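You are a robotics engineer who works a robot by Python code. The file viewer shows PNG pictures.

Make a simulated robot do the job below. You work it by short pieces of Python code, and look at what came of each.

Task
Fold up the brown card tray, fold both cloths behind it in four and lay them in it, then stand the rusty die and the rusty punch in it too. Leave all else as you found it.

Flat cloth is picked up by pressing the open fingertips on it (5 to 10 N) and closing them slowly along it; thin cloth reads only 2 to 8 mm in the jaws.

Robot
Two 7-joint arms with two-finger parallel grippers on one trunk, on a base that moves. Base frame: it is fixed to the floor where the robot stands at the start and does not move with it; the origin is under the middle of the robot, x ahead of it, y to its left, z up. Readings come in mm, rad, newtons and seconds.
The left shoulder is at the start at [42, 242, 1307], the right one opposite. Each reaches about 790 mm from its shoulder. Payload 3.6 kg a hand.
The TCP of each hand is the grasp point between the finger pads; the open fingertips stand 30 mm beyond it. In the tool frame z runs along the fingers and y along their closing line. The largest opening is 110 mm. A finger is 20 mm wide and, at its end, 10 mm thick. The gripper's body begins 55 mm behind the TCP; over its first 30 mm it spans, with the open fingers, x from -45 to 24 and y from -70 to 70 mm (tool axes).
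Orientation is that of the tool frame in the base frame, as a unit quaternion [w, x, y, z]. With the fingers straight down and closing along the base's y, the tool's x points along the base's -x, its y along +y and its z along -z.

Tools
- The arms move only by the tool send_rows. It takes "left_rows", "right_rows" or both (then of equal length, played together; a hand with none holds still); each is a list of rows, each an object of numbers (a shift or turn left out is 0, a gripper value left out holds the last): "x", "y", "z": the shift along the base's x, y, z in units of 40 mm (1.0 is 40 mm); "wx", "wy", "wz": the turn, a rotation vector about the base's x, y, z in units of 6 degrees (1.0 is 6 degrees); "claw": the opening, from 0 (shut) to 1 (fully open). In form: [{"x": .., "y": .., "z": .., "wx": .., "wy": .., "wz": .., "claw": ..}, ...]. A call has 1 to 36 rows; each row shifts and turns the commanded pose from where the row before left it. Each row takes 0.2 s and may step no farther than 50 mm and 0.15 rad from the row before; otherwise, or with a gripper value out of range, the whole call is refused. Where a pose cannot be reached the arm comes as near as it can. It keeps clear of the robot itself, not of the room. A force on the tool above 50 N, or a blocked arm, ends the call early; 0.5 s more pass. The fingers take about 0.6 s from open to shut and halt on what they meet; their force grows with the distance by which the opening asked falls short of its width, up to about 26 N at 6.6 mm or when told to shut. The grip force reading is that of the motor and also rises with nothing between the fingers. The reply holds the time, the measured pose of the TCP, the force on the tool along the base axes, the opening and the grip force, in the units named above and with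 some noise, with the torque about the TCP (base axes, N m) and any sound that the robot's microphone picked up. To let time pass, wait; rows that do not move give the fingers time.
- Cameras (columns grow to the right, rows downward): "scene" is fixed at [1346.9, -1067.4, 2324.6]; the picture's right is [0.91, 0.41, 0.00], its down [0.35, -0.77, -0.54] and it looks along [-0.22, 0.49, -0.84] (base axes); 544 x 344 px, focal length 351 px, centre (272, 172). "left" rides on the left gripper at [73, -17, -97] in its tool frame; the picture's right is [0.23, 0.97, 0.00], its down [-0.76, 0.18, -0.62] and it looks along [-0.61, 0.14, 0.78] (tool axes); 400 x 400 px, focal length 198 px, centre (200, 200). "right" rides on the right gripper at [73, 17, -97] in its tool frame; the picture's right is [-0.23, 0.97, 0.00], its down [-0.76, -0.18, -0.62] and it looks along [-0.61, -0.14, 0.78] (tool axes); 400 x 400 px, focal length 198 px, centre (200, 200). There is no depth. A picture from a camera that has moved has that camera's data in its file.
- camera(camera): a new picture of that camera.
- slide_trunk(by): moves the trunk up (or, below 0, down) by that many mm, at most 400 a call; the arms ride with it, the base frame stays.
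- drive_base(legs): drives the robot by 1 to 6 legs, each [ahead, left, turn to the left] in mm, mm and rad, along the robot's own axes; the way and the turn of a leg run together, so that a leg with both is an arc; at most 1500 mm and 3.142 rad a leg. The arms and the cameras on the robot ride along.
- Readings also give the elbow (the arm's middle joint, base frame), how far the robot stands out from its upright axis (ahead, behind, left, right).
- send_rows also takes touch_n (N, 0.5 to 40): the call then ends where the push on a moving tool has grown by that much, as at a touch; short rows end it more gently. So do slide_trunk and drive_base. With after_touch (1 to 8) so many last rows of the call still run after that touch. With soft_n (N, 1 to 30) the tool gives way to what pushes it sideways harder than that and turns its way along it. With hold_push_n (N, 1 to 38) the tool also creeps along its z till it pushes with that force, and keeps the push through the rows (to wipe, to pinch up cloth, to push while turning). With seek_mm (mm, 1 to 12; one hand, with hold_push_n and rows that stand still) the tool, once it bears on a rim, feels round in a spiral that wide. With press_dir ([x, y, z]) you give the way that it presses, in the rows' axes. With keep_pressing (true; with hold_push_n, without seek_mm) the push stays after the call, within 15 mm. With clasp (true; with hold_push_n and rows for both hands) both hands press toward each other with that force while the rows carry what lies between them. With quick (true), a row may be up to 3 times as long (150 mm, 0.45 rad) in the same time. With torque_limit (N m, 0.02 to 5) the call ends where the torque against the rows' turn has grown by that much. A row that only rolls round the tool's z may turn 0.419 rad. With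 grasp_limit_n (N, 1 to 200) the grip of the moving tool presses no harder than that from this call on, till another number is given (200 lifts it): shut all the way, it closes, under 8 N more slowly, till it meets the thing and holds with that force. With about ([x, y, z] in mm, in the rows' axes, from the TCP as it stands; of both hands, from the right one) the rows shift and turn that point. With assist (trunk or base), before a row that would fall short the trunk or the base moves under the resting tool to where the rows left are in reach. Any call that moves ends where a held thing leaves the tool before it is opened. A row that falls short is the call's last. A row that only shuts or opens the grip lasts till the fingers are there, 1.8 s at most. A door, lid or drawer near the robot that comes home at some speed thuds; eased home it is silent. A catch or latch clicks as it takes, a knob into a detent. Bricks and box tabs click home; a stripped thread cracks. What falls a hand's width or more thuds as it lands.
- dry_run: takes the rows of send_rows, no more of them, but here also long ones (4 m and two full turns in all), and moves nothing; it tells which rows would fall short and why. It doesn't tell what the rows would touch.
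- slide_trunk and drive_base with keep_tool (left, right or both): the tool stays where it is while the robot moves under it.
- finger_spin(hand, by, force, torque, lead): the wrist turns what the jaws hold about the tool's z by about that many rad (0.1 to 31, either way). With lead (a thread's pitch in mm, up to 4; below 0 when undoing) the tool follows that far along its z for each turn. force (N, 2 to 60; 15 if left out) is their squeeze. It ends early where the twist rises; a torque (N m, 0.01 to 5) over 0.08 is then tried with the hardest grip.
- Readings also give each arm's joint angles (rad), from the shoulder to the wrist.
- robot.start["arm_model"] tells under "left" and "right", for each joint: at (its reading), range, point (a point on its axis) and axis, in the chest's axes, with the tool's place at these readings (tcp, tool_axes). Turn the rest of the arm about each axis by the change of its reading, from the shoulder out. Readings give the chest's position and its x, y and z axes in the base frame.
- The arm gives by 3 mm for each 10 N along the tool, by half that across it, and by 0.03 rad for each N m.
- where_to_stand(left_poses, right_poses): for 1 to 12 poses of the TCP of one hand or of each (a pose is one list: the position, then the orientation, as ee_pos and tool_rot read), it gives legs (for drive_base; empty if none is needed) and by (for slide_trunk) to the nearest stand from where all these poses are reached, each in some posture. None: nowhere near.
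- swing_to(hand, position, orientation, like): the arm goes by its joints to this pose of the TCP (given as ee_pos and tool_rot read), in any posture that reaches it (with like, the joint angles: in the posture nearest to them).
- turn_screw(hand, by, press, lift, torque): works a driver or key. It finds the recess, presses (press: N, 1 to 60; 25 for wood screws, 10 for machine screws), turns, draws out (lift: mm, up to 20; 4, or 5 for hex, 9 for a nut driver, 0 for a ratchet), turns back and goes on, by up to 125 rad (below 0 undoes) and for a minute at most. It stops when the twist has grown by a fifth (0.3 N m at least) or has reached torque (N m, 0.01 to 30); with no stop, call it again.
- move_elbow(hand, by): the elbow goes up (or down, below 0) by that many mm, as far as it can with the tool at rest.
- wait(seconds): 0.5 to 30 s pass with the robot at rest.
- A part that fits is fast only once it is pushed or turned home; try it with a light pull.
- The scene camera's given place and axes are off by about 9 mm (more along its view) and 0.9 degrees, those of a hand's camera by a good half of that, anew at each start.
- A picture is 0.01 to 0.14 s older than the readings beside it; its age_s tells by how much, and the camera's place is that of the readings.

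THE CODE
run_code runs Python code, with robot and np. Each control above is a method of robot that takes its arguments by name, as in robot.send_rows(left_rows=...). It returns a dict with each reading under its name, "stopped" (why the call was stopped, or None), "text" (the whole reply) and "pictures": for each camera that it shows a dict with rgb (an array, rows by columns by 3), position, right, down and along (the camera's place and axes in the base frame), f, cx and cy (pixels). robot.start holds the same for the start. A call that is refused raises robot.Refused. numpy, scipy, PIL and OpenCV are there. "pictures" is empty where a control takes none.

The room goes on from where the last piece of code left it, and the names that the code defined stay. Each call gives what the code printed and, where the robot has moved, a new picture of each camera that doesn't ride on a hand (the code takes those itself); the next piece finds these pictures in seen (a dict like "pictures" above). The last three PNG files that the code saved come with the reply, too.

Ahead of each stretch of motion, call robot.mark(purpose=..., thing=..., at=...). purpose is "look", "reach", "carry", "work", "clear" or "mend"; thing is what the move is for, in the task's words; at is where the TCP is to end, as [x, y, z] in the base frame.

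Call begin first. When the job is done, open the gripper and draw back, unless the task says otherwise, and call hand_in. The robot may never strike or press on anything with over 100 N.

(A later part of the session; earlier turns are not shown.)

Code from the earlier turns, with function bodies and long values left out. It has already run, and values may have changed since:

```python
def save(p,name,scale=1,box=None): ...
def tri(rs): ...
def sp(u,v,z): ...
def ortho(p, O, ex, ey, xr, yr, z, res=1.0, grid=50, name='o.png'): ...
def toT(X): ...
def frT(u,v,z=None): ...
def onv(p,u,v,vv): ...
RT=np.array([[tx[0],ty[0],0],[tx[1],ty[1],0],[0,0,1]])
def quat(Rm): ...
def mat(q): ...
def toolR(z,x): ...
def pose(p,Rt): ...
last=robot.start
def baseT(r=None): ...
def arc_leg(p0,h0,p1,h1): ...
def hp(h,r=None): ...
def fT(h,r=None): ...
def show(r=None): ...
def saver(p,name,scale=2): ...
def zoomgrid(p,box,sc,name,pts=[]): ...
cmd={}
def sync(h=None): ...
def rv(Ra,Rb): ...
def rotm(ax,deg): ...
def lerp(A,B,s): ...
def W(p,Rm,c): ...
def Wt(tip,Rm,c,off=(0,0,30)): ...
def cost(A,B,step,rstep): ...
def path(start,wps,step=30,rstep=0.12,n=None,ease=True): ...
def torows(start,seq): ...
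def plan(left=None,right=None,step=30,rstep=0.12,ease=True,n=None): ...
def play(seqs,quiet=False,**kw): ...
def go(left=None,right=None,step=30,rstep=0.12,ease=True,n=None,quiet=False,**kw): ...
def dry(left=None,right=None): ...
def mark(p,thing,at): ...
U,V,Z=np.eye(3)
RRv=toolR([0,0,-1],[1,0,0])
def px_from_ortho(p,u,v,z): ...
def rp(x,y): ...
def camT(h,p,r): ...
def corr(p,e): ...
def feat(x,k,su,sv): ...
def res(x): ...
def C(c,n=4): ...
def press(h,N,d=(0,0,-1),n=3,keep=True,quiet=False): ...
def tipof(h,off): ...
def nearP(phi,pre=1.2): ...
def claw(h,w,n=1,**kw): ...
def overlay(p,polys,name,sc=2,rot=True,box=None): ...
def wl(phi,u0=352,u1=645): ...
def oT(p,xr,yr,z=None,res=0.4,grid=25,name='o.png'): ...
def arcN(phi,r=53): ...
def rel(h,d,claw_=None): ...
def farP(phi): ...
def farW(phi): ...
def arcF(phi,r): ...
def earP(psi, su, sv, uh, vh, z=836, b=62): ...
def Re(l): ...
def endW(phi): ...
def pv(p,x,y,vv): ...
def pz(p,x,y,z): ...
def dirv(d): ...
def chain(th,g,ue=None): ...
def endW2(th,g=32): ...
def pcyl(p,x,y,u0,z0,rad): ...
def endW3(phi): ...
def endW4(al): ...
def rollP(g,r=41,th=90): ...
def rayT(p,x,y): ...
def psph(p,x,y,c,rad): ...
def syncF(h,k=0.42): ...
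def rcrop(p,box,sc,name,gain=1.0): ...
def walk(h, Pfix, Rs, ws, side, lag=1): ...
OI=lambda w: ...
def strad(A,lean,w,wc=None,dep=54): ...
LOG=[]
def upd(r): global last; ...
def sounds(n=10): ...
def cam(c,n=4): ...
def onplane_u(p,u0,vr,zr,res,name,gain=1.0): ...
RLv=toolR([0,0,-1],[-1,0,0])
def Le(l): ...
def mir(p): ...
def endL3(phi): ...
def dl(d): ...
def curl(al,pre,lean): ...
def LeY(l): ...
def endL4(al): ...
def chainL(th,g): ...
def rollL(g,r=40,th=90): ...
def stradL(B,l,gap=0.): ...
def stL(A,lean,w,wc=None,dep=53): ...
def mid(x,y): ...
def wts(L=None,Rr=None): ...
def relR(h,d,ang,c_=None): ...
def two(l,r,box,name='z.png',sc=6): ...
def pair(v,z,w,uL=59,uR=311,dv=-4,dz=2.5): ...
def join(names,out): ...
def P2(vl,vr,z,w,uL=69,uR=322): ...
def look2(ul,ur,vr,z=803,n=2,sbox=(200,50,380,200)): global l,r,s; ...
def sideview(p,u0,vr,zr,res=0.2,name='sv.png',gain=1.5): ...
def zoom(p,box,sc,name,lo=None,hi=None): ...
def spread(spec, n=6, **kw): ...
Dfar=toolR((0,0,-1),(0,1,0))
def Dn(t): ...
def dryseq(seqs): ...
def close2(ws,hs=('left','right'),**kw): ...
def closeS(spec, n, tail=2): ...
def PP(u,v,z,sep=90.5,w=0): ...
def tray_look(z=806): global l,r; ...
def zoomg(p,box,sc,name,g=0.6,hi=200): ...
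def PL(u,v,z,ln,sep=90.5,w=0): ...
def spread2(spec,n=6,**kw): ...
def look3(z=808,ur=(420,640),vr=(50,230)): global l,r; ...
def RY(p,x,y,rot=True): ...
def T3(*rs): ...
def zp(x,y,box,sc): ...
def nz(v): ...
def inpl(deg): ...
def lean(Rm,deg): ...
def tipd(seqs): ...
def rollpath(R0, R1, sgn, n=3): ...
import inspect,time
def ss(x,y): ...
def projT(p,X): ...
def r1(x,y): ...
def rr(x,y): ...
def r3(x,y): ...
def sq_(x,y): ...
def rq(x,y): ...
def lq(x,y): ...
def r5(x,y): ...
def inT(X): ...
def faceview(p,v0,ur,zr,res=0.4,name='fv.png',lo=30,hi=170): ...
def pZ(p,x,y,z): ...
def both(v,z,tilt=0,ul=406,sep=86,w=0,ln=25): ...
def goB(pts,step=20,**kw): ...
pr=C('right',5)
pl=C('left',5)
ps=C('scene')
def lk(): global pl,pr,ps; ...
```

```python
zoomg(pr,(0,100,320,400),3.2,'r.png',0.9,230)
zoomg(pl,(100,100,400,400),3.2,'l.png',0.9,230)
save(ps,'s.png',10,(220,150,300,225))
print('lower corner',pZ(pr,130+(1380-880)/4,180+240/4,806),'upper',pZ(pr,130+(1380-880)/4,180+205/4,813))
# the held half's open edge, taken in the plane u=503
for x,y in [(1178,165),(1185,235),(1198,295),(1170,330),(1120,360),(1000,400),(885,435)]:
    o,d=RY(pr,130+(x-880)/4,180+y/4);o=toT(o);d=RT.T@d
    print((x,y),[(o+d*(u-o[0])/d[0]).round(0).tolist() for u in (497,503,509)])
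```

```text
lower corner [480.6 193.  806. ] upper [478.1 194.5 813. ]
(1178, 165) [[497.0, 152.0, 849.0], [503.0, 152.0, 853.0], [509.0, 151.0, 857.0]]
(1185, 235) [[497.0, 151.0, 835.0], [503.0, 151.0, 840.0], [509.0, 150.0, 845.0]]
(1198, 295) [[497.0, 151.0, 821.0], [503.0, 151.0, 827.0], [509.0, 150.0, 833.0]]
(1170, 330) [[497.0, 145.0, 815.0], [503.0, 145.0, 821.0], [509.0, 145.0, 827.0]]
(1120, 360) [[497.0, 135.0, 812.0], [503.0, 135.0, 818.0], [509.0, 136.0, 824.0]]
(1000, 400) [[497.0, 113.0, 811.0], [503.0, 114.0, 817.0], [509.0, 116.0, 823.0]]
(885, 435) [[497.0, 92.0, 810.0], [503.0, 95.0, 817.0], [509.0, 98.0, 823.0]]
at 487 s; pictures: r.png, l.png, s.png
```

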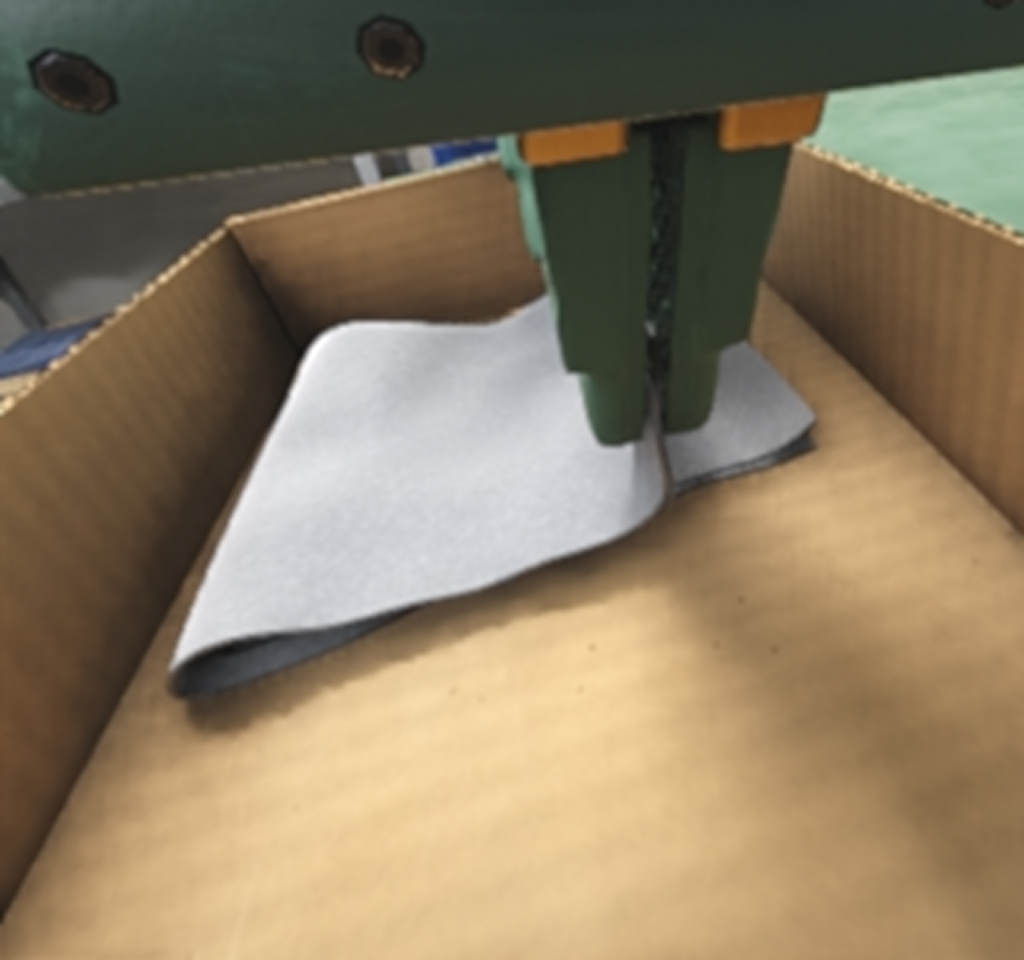

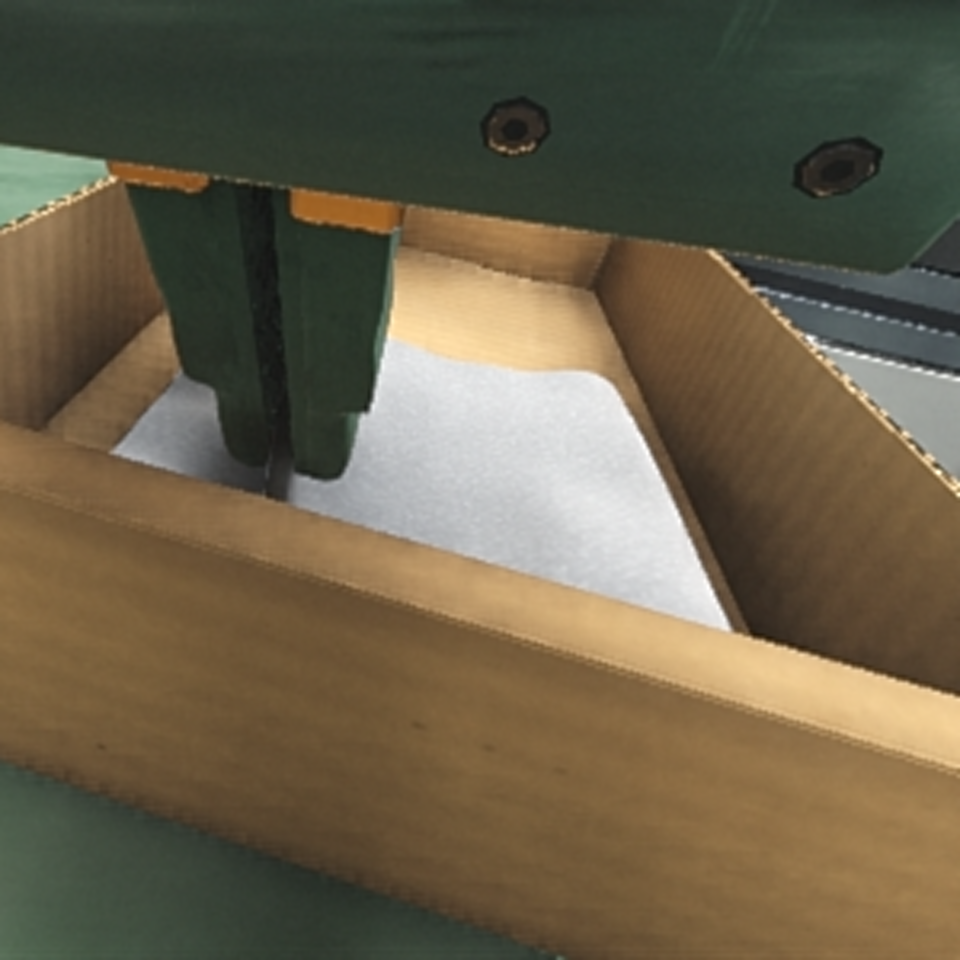

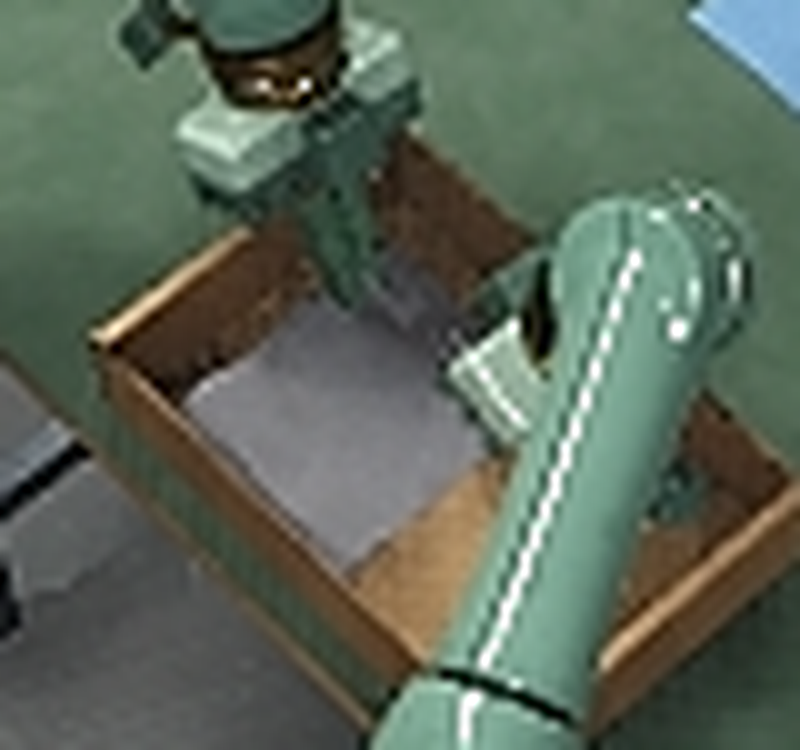

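```python
def both2(v,z,tilt,ul,w,lnl=19,lnr=24,sep=86):
    T=rotm(U,tilt)
    return Wt((ul,v+1,z),T@lean(RLv,-lnl),w),Wt((ul+sep,v,z),T@lean(RRv,lnr),w)
def seqB(pts):
    q=[both2(*p) for p in pts];return {'left':[x[0] for x in q],'right':[x[1] for x in q]}
sq=seqB([(156,836,-6,403,0,23),(163,830,-7,400,0,21),(168,826,-8,398,0),(169,825.5,-8,398,0),(169,825.4,-8,398,14),(169,825.6,-8,398,16),(169.2,826,-8,398,16),(172,832,-8,398,16),(177,843,-7,399,16),(183,858,-5,400,16),(184,880,-2,401,16),(176,910,0,401,20),(160,940,2,400,26),(148,960,3,398,30),(144,966,3,397,30)])
dryseq(sq)
```

```text
15 every row is in reach
at 487 s; pictures: scene
```

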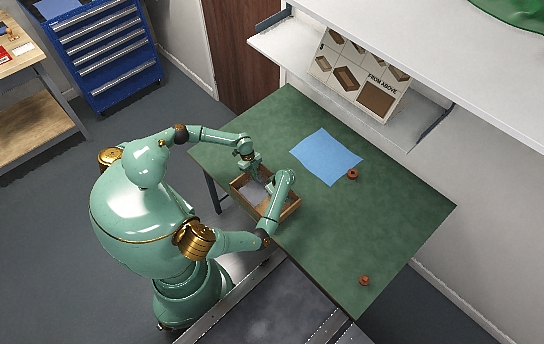

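```python
mark('work','grey cloth',(388,173,854))
play({h:s[:4] for h,s in sq.items()},quiet=True)
mark('clear','grey cloth',(387,144,994))
play({h:s[4:] for h,s in sq.items()})
lk()
save(ps,'s.png',10,(220,150,300,225))
```

```text
t 491.4 stopped None base [ 396. -391.] 94.9 chest [ 393. -343. 1208.]
  left tcp [387.5 143.  995.5] tip [397.1 144.4 967.1] z [ 0.32  0.05 -0.95] x [-0.95  0.02 -0.32] F [-0.2 -1.   0. ] w 29.8 gf 0.1
  right tcp [496.  143.1 993.2] tip [483.7 144.4 965.9] z [-0.41  0.04 -0.91] x [ 0.91  0.02 -0.41] F [-0.1  0.2  0.3] w 30.2 gf 0.0
  > left joints allow a turn about the tool's z of: [5.061, -0.873]
  > right joints allow a turn about the tool's z of: [3.142, -3.316]
   err left [ 0.2 -0.6  1.2] [-0.1  0.2  0. ]
   err right [ 0.8  0.5 -0.2] [-0.2  0.2  0.1]
at 491 s; pictures: scene, lr.png, s.png
```

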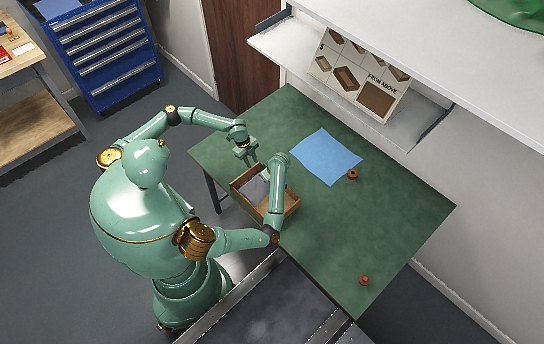

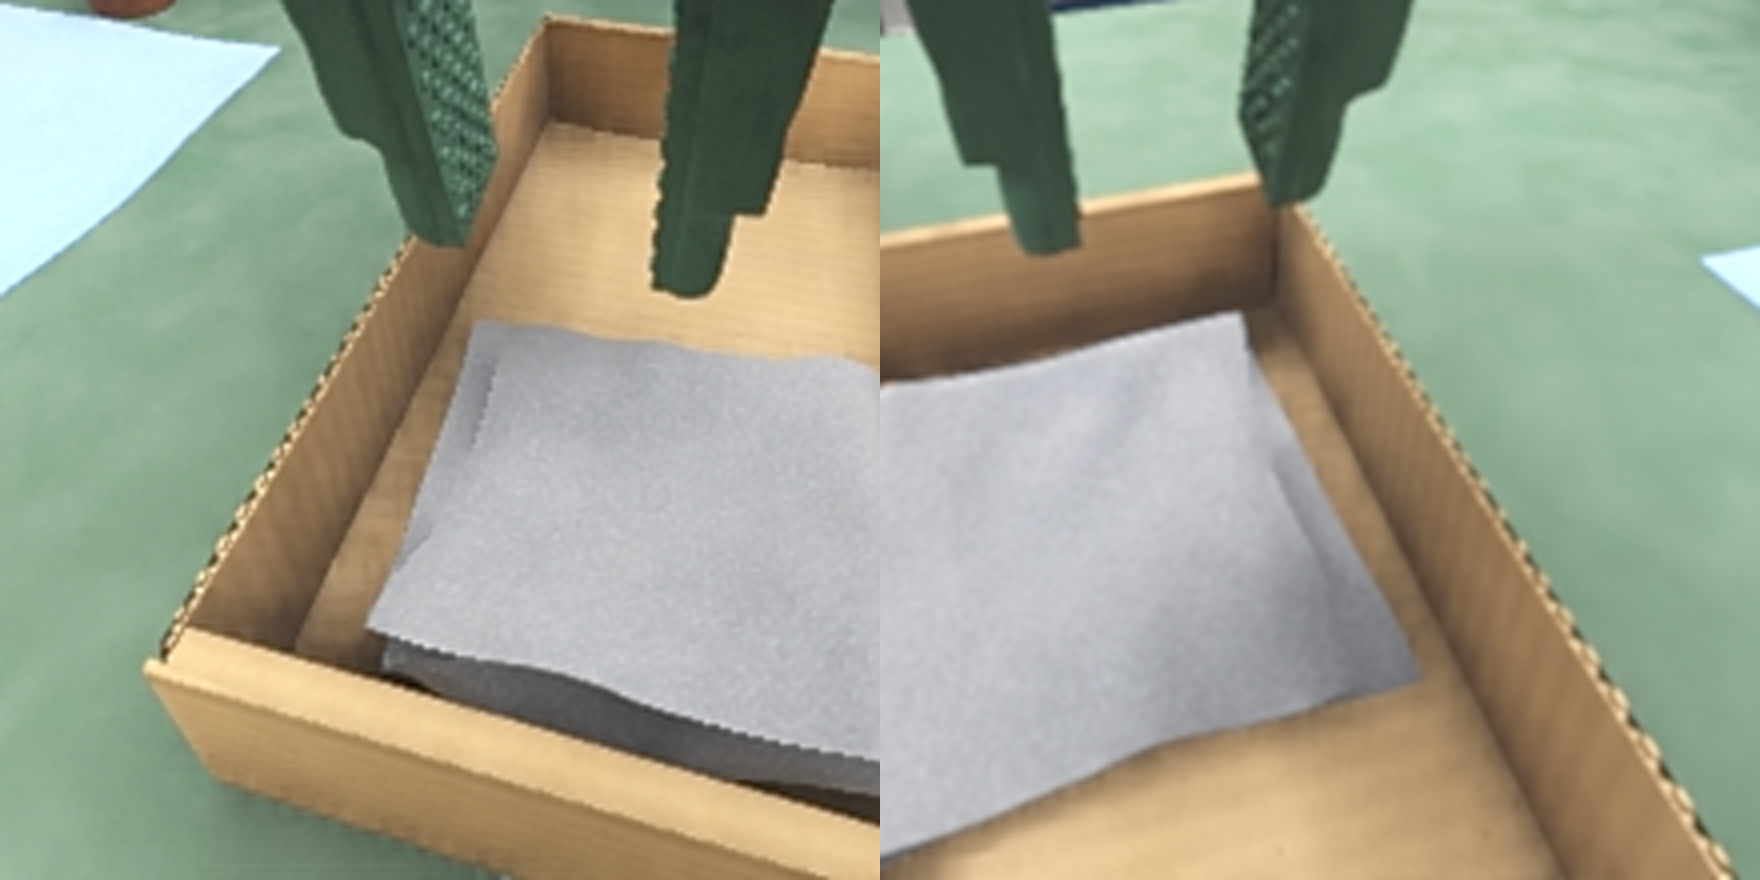

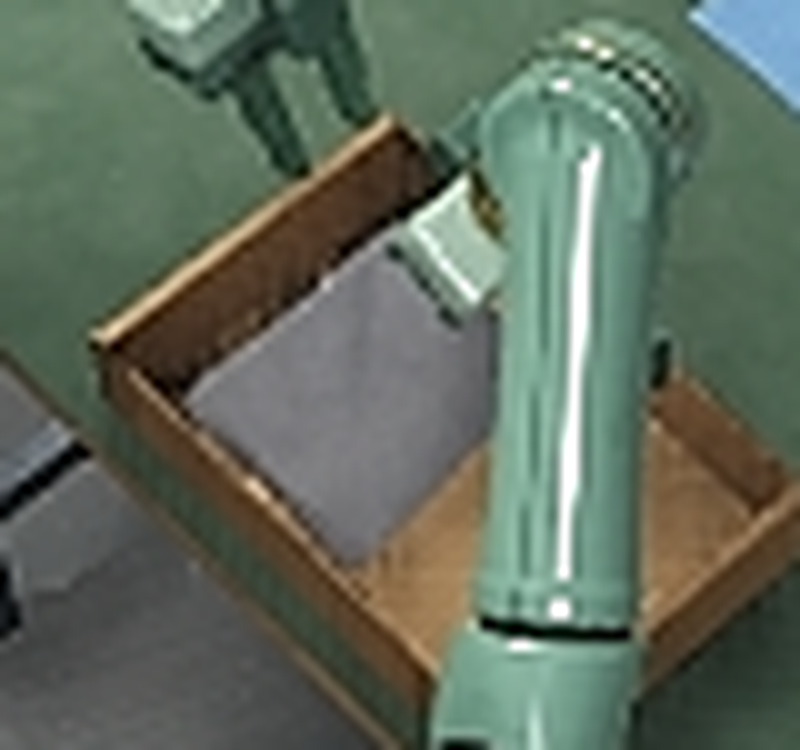

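```python
print('far tube corner',T3(RY(pl,50+368/4,180+627/4),RY(pr,130+(1242-880)/4,180+313/4)))
print('far open corner',T3(RY(pl,50+476/4,180+321/4),RY(pr,130+(1422-880)/4,180+678/4)))
zoomg(pr,(0,140,400,400),2.6,'r.png',0.9,230)
zoomg(pl,(0,140,400,400),2.6,'l.png',0.9,230)
ps=C('scene',6)
oT(ps,(300,800),(330,740),z=803,res=0.6,grid=50,name='o.png')
```

```text
far tube corner (array([381.6, 192.4, 833. ]), array([1.4, 1.4]))
far open corner (array([497.3, 205.5, 812.6]), array([2.5, 2.5]))
at 491 s; pictures: r.png, l.png, o.png
```

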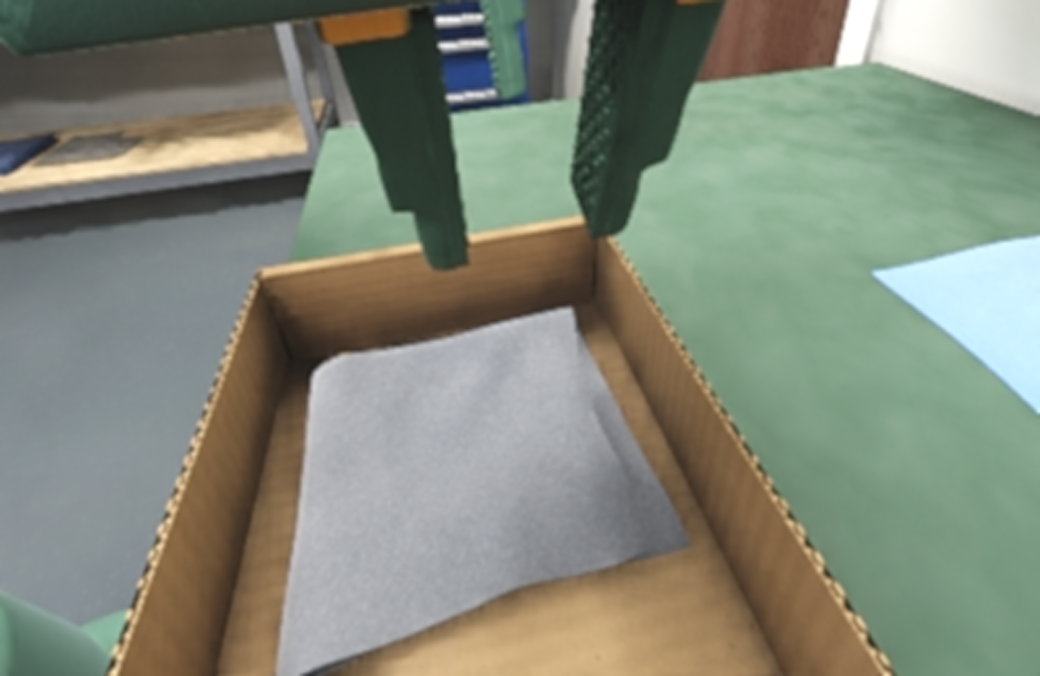

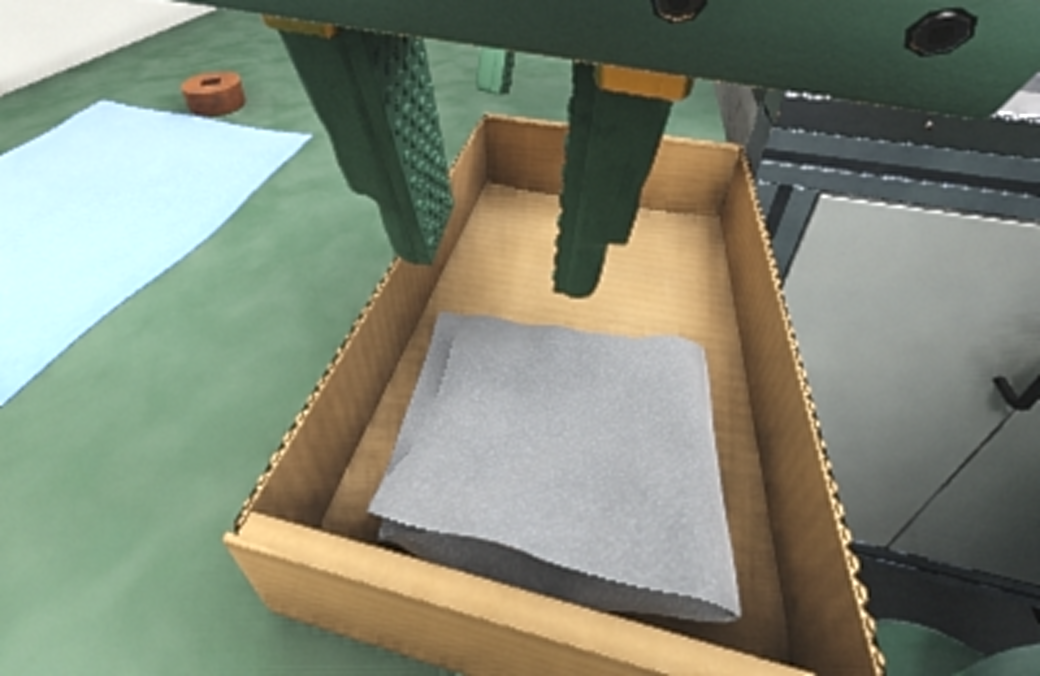

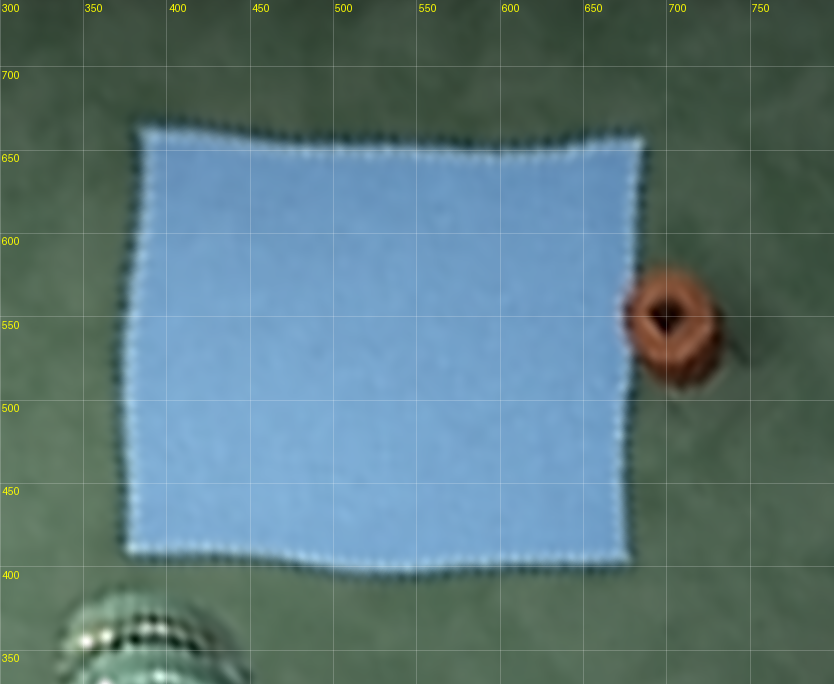

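```python
print(Dfar.round(2))
RP=rotm(U,40)@Dfar;print(RP.round(2))
w=Wt((526,414,808),RP,50)
print(dry(right=[Wt((526,390,900),RP,50),w]))
```

```text
[[ 0.  1.  0.]
 [ 1. -0.  0.]
 [ 0.  0. -1.]]
[[ 0.    1.    0.  ]
 [ 0.77  0.    0.64]
 [ 0.64  0.   -0.77]]
right hand would fall short: row 2 (row 2: the arm is stretched; short by 46.0 mm and 0.0 rad; the last pose is in reach with the trunk moved by -150.0 mm; with assist the robot looks for a place from which the rows are in reach)
{'stopped': None, 'text': 'right hand would fall short: row 2 (row 2: the arm is stretched; short by 46.0 mm and 0.0 rad; the last pose is in reach with the trunk moved by -150.0 mm; with assist the robot looks for a place from which the rows are in reach)', 'right hand would fall short': 'row 2 (row 2: the arm is stretched; short by 46.0 mm and 0.0 rad; the last pose is in reach with the trunk moved by -150.0 mm; with assist the robot looks for a place from which the rows are in reach)', 'pictures': {}}
at 491 s; pictures: scene
```

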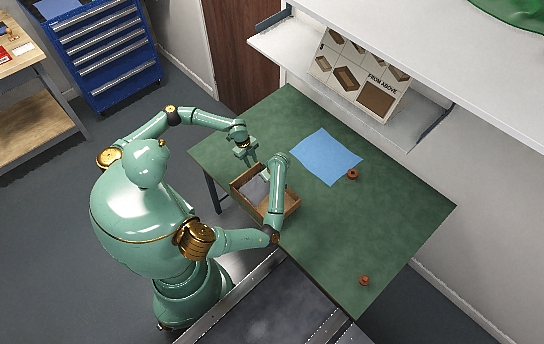

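```python
mark('reach','blue cloth',(526,385,905))
upd(robot.drive_base(legs=[[68,-6,0]]));sync();show()
RLc=lean(RLv,-55)
sq=plan(left=[Wt((330,205,1075),RLc,90)],right=[Wt((526,402,880),RP,50)],rstep=0.14,step=35)
s2=plan(right=[Wt((526,402,880),RP,50),Wt((526,414,803),RP,50)],rstep=0.14,step=35)
print(len(sq['left']),tipd(sq))
print(robot.dry_run(left_rows=torows(cmd['left'],sq['left']),right_rows=torows(cmd['right'],sq['right']))['text'][:400])
print(robot.dry_run(right_rows=torows(cmd['right'],s2['right']))['text'][:400])
```

```text
t 493.3 stopped None base [ 399. -321.] 94.6 chest [ 394. -274. 1208.]
  left tcp [389.2 211.8 995.3] tip [399.  213.4 967. ] z [ 0.33  0.05 -0.94] x [-0.94  0.02 -0.33] F [ 0.2 -0.7  0.1] w 29.8 gf 0.1
  right tcp [497.4 211.7 992.8] tip [485.3 213.1 965.4] z [-0.41  0.05 -0.91] x [ 0.91  0.02 -0.4 ] F [0.1 0.1 0. ] w 30.2 gf 0.0
15 [91, 101, 116, 133, 152, 171, 191, 211, 231, 251, 272, 292, 313, 330, 339]
every row is in reach
every row is in reach
at 493 s; pictures: scene
```

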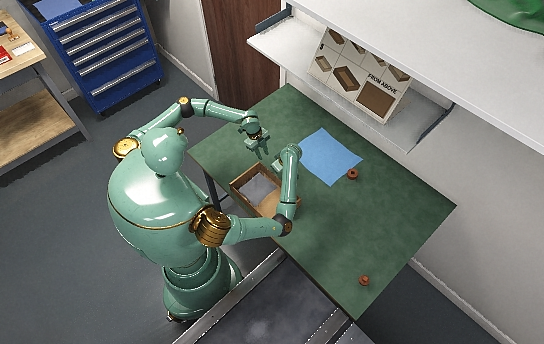

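```python
play(sq)
pr=C('right',6);pl=C('left',4)
oT(pr,(340,720),(360,600),z=803,res=0.4,grid=25,name='o.png')
zoomg(pr,(0,0,400,400),2.4,'r.png',1.0,255)
print(toT(pr['position']))
```

```text
t 497.1 stopped None base [ 399. -321.] 94.6 chest [ 394. -274. 1208.]
  left tcp [ 305.   204.2 1092.2] tip [ 329.5  204.3 1074.9] z [ 0.82  0.   -0.58] x [-0.58 -0.   -0.82] F [ 0.3 -1.1 -0.3] w 90.8 gf 0.1
  right tcp [525.7 381.8 903.4] tip [525.7 401.  880.3] z [-0.    0.64 -0.77] x [0.   0.77 0.64] F [0.5 0.2 0. ] w 51.1 gf 0.1
  > left joints allow a turn about the tool's z of: [4.712, -1.222]
  > right joints allow a turn about the tool's z of: [5.934, -1.222]
   err left [-0.4 -0.8 -0. ] [-0.   0.2  0.2]
   err right [-0.3 -0.9  0.4] [-0.2  0.2 -0.1]
[ 542.25618639  378.17209437 1015.49997945]
at 497 s; pictures: scene, o.png, r.png
```

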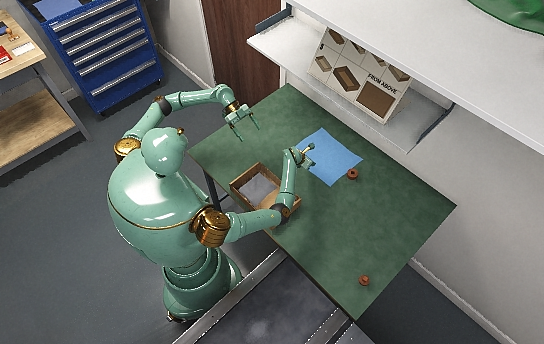

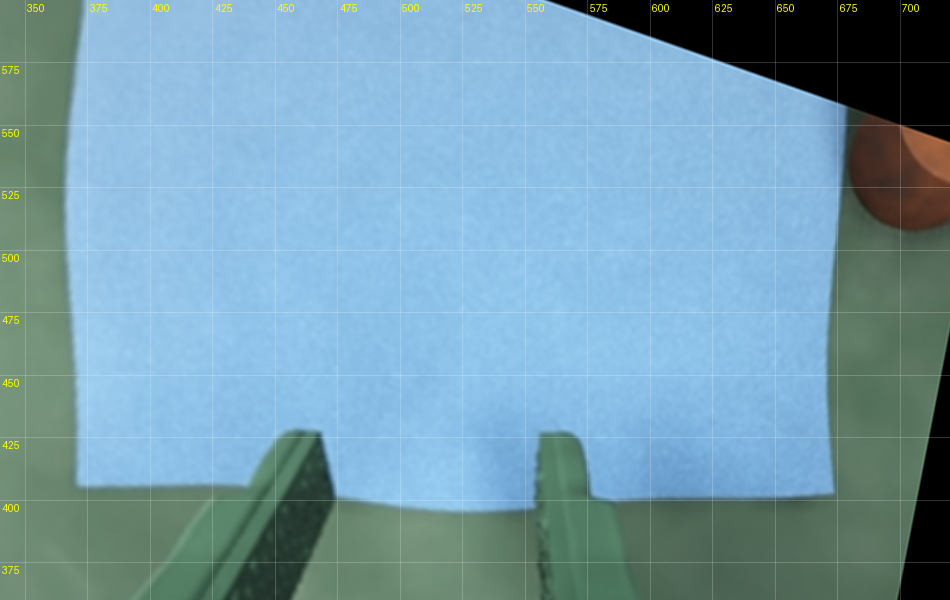

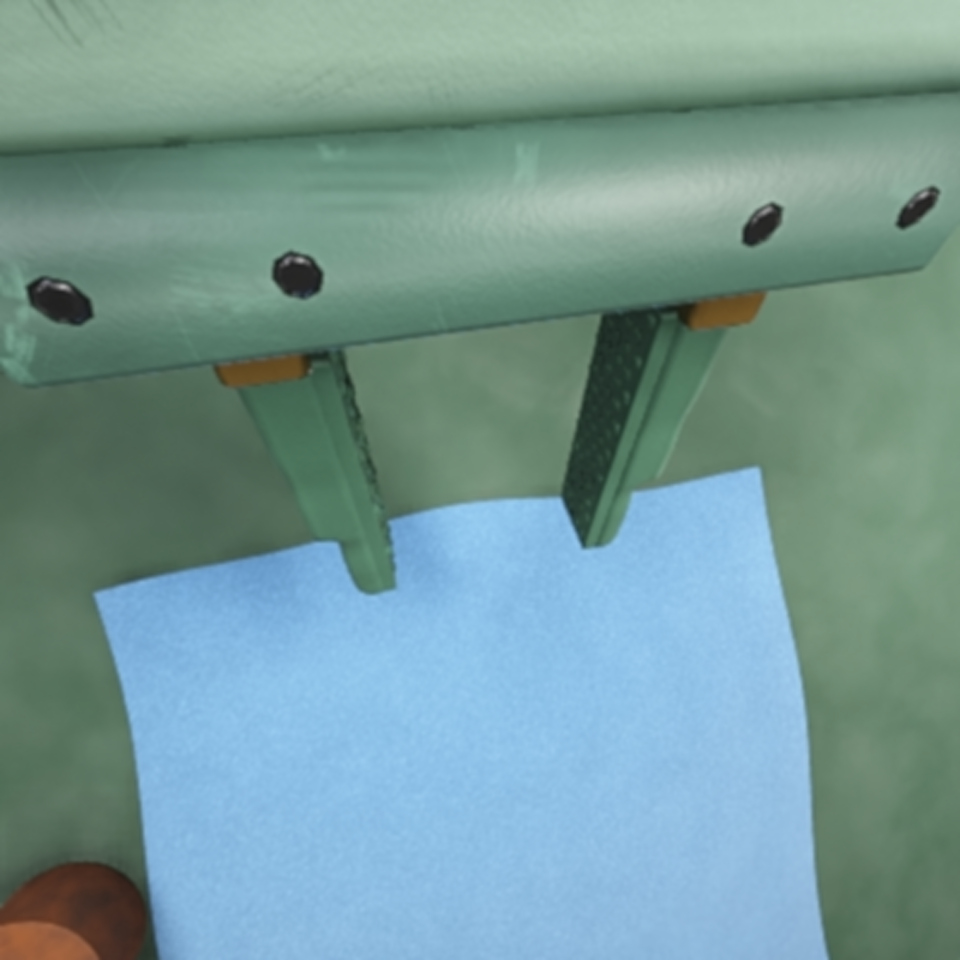

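```python
RP=rotm(Z,-0.7)@rotm(U,40)@Dfar
mark('reach','blue cloth',(522,399,833))
go(right=[Wt((522.5,418.5,813),RP,48)],step=22,quiet=True)
F0=fT('right');print('F0',F0)
upd(robot.send_rows(right_rows=[dict(x=0)]*4,hold_push_n=7,press_dir=[0,0,-1],grasp_limit_n=22));syncF('right');show();print(last['right_moment'])
pr=C('right',3);zoomg(pr,(100,150,320,330),4,'r.png',1.0,255)
```

```text
F0 [0.2773021  0.11447072 0.2       ]
t 499.8 stopped None base [ 399. -321.] 94.6 chest [ 394. -275. 1208.]
  left tcp [ 305.   203.4 1092.6] tip [ 329.5  203.4 1075.3] z [ 0.82  0.   -0.58] x [-0.58 -0.   -0.82] F [ 0.6 -1.  -0.1] w 90.8 gf 0.0
  right tcp [521.7 398.3 834.6] tip [521.9 417.7 811.7] z [ 0.01  0.65 -0.76] x [0.01 0.76 0.65] F [ 1.  -0.4  8. ] w 48.1 gf 0.1
  > right joints allow a turn about the tool's z of: [5.934, -1.047]
[0.15, 0.08, 0.04]
at 500 s; pictures: scene, r.png
```

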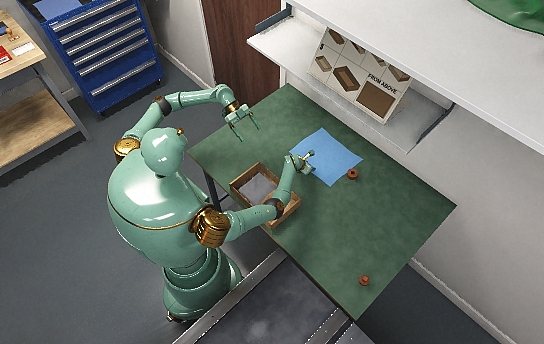

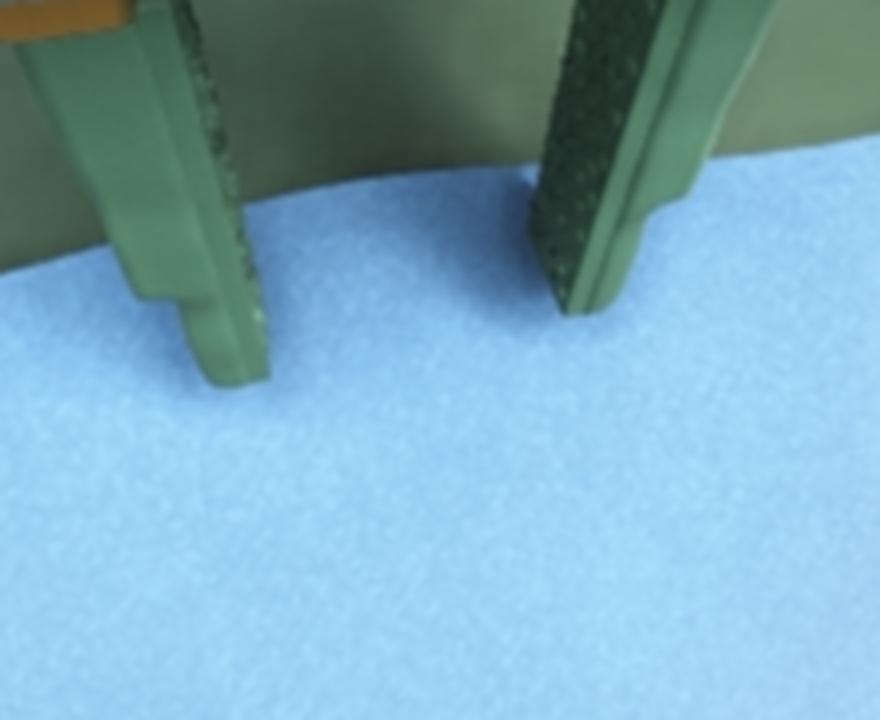

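```python
import re
k=0
for t in LOG[::-1]:
    m=re.search(r'right_moment: (\[.*\])',t);f=re.search(r'right_force: (\[.*\])',t);tt=re.search(r't: ([\d.]+)',t)
    if m:
        print(tt.group(1),(RT.T@np.array(eval(m.group(1)))).round(3),(RT.T@np.array(eval(f.group(1)))).round(1));k+=1
    if k>8: break
print(hp('right')[1].round(4))
```

```text
499.8 [0.108 0.131 0.04 ] [ 1.  -0.4  8. ]
498.8 [0.002 0.022 0.05 ] [0.3 0.1 0.2]
497.1 [-0.011  0.028  0.06 ] [0.5 0.2 0. ]
493.3 [-0.009 -0.004  0.02 ] [0.1 0.1 0. ]
491.4 [-0.029 -0.034  0.02 ] [-0.1  0.2  0.3]
488.5 [0.   0.   0.01] [-0.2 -0.2  1.2]
487.3 [-0.028 -0.011  0.02 ] [-0.   0.3  0.2]
483.6 [-0.032 -0.002  0.03 ] [-0.3  0.3  0.1]
481.8 [-0.046 -0.019  0.03 ] [-0.6  0.4 -0.4]
[[ 0.0106  0.9999  0.0075]
 [ 0.7631 -0.0129  0.6462]
 [ 0.6462 -0.0012 -0.7632]]
at 500 s; pictures: none, as the robot has not moved
```

```python
def mT(h): return RT.T@np.array(last[h+'_moment'])
p_,R_,c_=cmd['right'];tip_=p_+30*R_[:,2]
w_=Wt(tip_,rotm(V,0.5)@R_,c_)
mark('work','blue cloth',w_[0])
play({'right':[w_]});print(mT('right').round(3))
F=fT('right')-F0;print('r_u',-((mT('right')[1]-0.022)+0.029*F[0])/F[2]*1000)
```

```text
t 500.2 stopped None base [ 399. -321.] 94.6 chest [ 394. -275. 1208.]
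  left tcp [ 305.   203.4 1092.6] tip [ 329.5  203.4 1075.3] z [ 0.82  0.   -0.58] x [-0.58 -0.   -0.82] F [ 0.3 -1.  -0.5] w 90.8 gf 0.1
  right tcp [521.9 398.3 834.6] tip [522.  417.7 811.7] z [ 0.    0.65 -0.76] x [0.01 0.76 0.65] F [ 0.5 -0.4  7.2] w 48.1 gf 0.0
  > right joints allow a turn about the tool's z of: [5.934, -1.047]
   err right [ 0.5 -0.2  3.4] [ 0.  -0.1  0.1]
[ 0.078 -0.033  0.04 ]
r_u 6.846710661458125
at 500 s; pictures: scene
```

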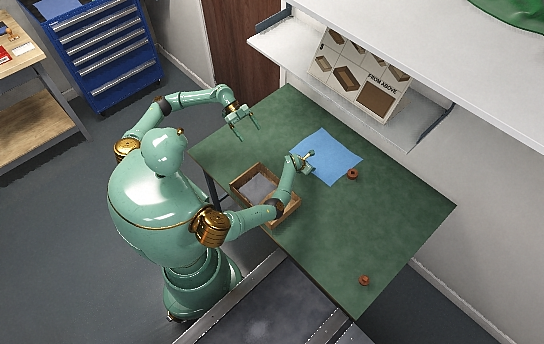

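```python
p_,R_,c_=cmd['right'];tip_=p_+30*R_[:,2]
w_=Wt(tip_,rotm(V,-0.15)@R_,c_)
ws=list(np.linspace(48,0,10)[1:])+[0,0]
play({'right':[(w_[0]+np.array([0,0,-0.03*(i+1)]),w_[1],float(w)) for i,w in enumerate(ws)]})
pr=C('right',4);zoomg(pr,(0,130,400,400),2.6,'r.png',1.3,255)
oT(pr,(380,680),(370,540),z=803,res=0.35,grid=25,name='o.png')
ps=C('scene',4);oT(ps,(300,800),(330,740),z=803,res=0.8,grid=50,name='os.png')
```

```text
t 504.0 stopped None base [ 399. -321.] 94.6 chest [ 394. -275. 1208.]
  left tcp [ 305.2  203.3 1092.9] tip [ 329.7  203.4 1075.6] z [ 0.82  0.   -0.58] x [-0.58 -0.   -0.82] F [ 0.5 -1.  -0.7] w 90.8 gf 0.0
  right tcp [523.  398.3 834.5] tip [523.1 417.7 811.6] z [ 0.    0.65 -0.76] x [0.02 0.76 0.65] F [2.9 0.2 7.2] w 2.5 gf 20.5
  > right joints allow a turn about the tool's z of: [5.934, -1.047]
   err right [ 1.6 -0.2  3.6] [ 0.1  0.1 -0.3]
at 504 s; pictures: scene, r.png, o.png, os.png
```

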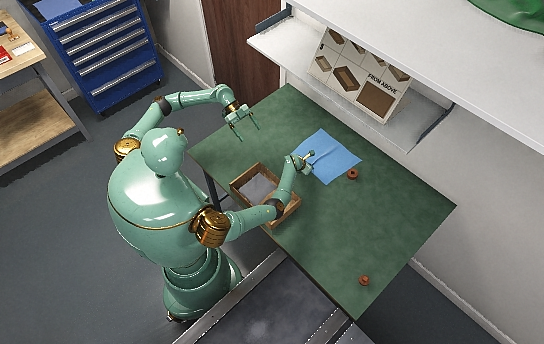

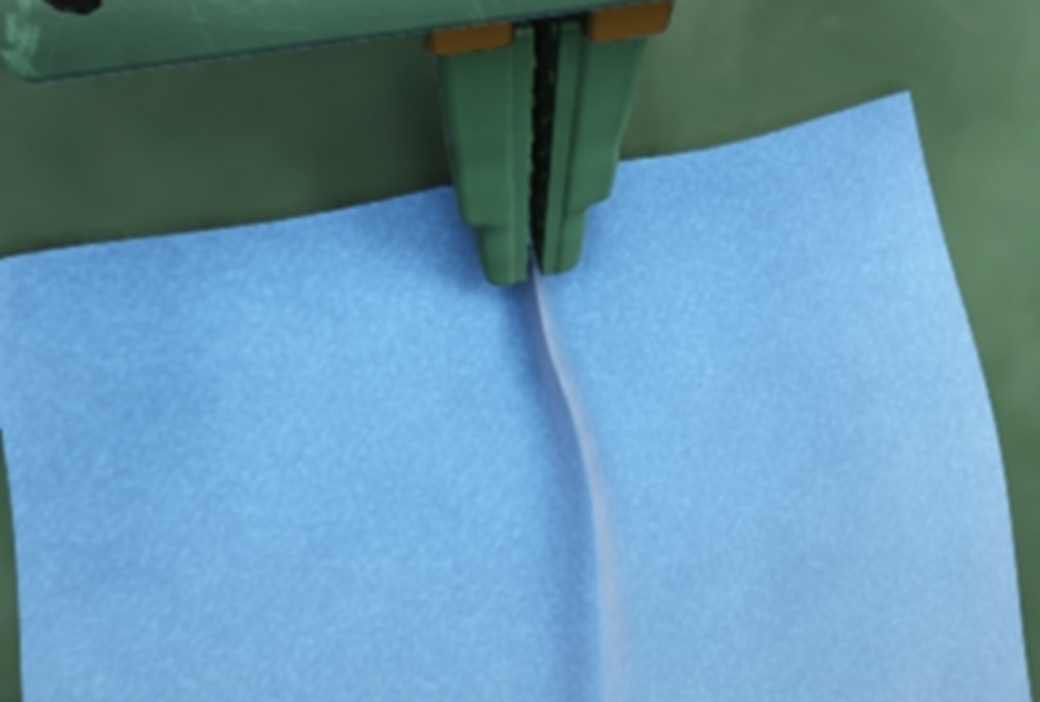

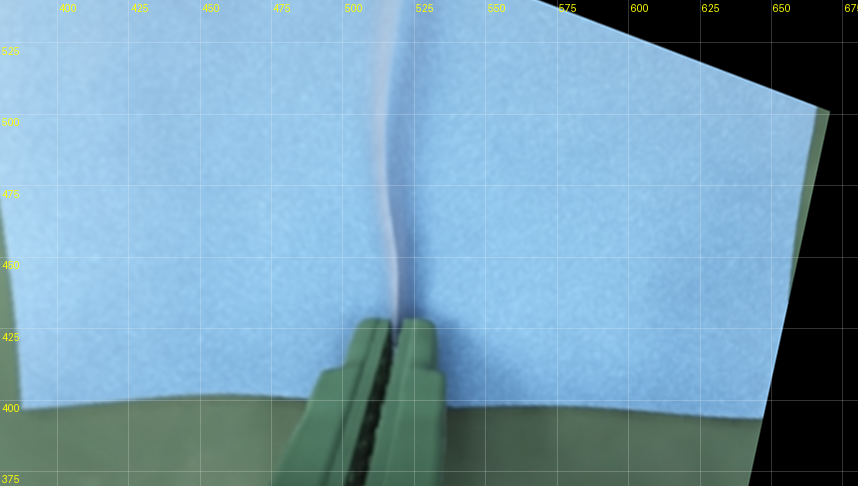

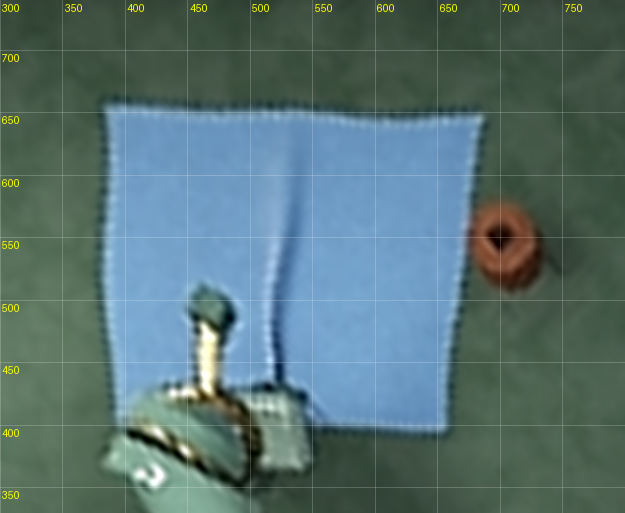

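```python
mark('work','blue cloth',(522,395,1010))
sync('right');cmd['right']=(cmd['right'][0],cmd['right'][1],0.0)
sq=plan(right=[Wt((522,420,830),RP,0),Wt((522,425,900),rotm(U,36)@Dfar,0),Wt((522,415,985),rotm(U,25)@Dfar,0)],step=22)
t=robot.dry_run(right_rows=torows(cmd['right'],sq['right']))['text'];print(t[:300])
if 'every row' in t:
    play(sq)
    pr=C('right',3);pl=C('left',3);ps=C('scene',3)
    zoomg(pr,(0,130,400,400),2.4,'r.png',1.3,255);zoomg(pl,(0,130,400,400),2.4,'l.png',1.2,255)
    save(ps,'s.png',8,(270,110,380,200))
```

```text
every row is in reach
t 506.7 stopped None base [ 399. -321.] 94.6 chest [ 394. -274. 1208.]
  left tcp [ 305.   204.2 1092.5] tip [ 329.5  204.2 1075.2] z [ 0.82 -0.   -0.58] x [-0.58 -0.   -0.82] F [ 0.  -1.2 -0.5] w 90.8 gf 0.1
  right tcp [ 520.3  402.4 1008.5] tip [520.3 414.8 981.2] z [-0.    0.41 -0.91] x [-0.01  0.91  0.41] F [ 0.1  0.  -0.2] w 2.5 gf 20.3
  > right joints allow a turn about the tool's z of: [5.76, -0.873]
   err right [-1.7  0.1 -3.7] [-0.5 -0.1  0.4]
at 507 s; pictures: scene, r.png, l.png, s.png
```

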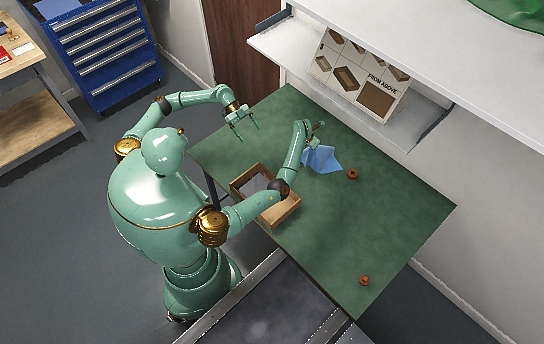

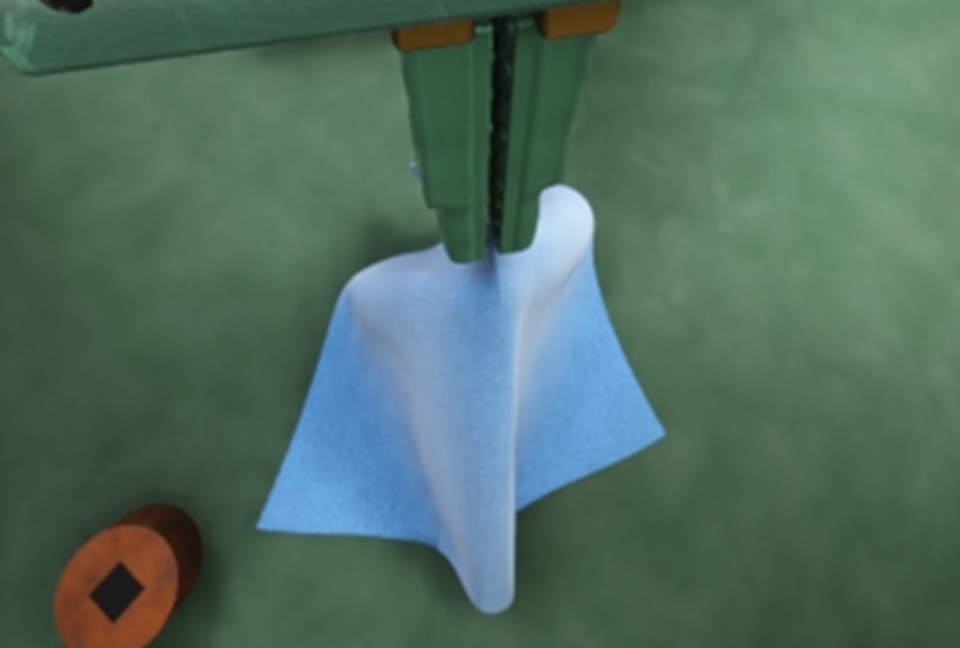

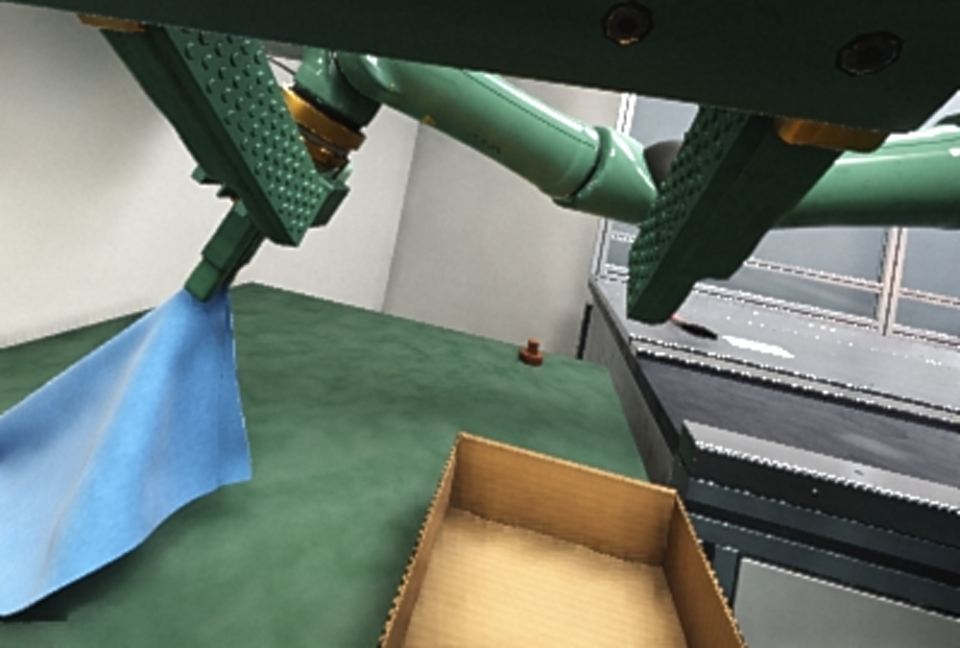

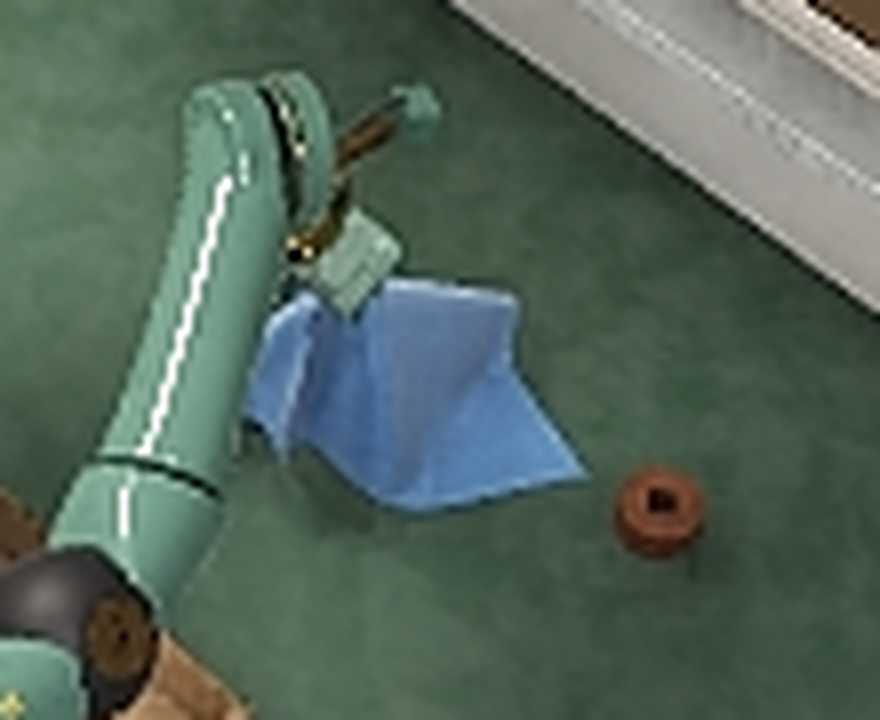

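```python
sync('right');cmd['right']=(cmd['right'][0],cmd['right'][1],0.0)
sq=plan(right=[Wt((525,385,1060),rotm(U,14)@Dfar,0),Wt((540,335,1125),rotm(Z,-15)@rotm(U,4)@Dfar,0),Wt((560,280,1150),rotm(Z,-62)@rotm(U,0)@Dfar,0)],step=24,rstep=0.11)
t=robot.dry_run(right_rows=torows(cmd['right'],sq['right']))['text'];print(t[:300])
if 'every row' in t:
    mark('work','blue cloth',(560,280,1180))
    play(sq)
    time.sleep(1.0)
    pr=C('right',3);pl=C('left',3);ps=C('scene',3)
    zoomg(pr,(80,130,320,400),3,'r.png',1.3,255);zoomg(pl,(0,100,300,400),3,'l.png',1.2,255)
    save(ps,'s.png',8,(240,100,350,200))
```

```text
every row is in reach
t 510.6 stopped None base [ 399. -321.] 94.6 chest [ 394. -274. 1208.]
  left tcp [ 305.   204.1 1092.4] tip [ 329.5  204.2 1075.1] z [ 0.82  0.   -0.58] x [-0.58 -0.   -0.82] F [ 0.1 -1.1 -0.3] w 90.8 gf 0.0
  right tcp [ 560.6  279.8 1180.2] tip [ 560.7  279.8 1150.2] z [ 0.01  0.   -1.  ] x [0.88 0.47 0.01] F [ 0.3 -0.1 -0.1] w 2.3 gf 19.6
  > right joints allow a turn about the tool's z of: [3.84, -2.967]
   err right [ 0.6 -0.2  0.2] [ 0.1 -0.3  0. ]
at 512 s; pictures: scene, r.png, l.png, s.png
```

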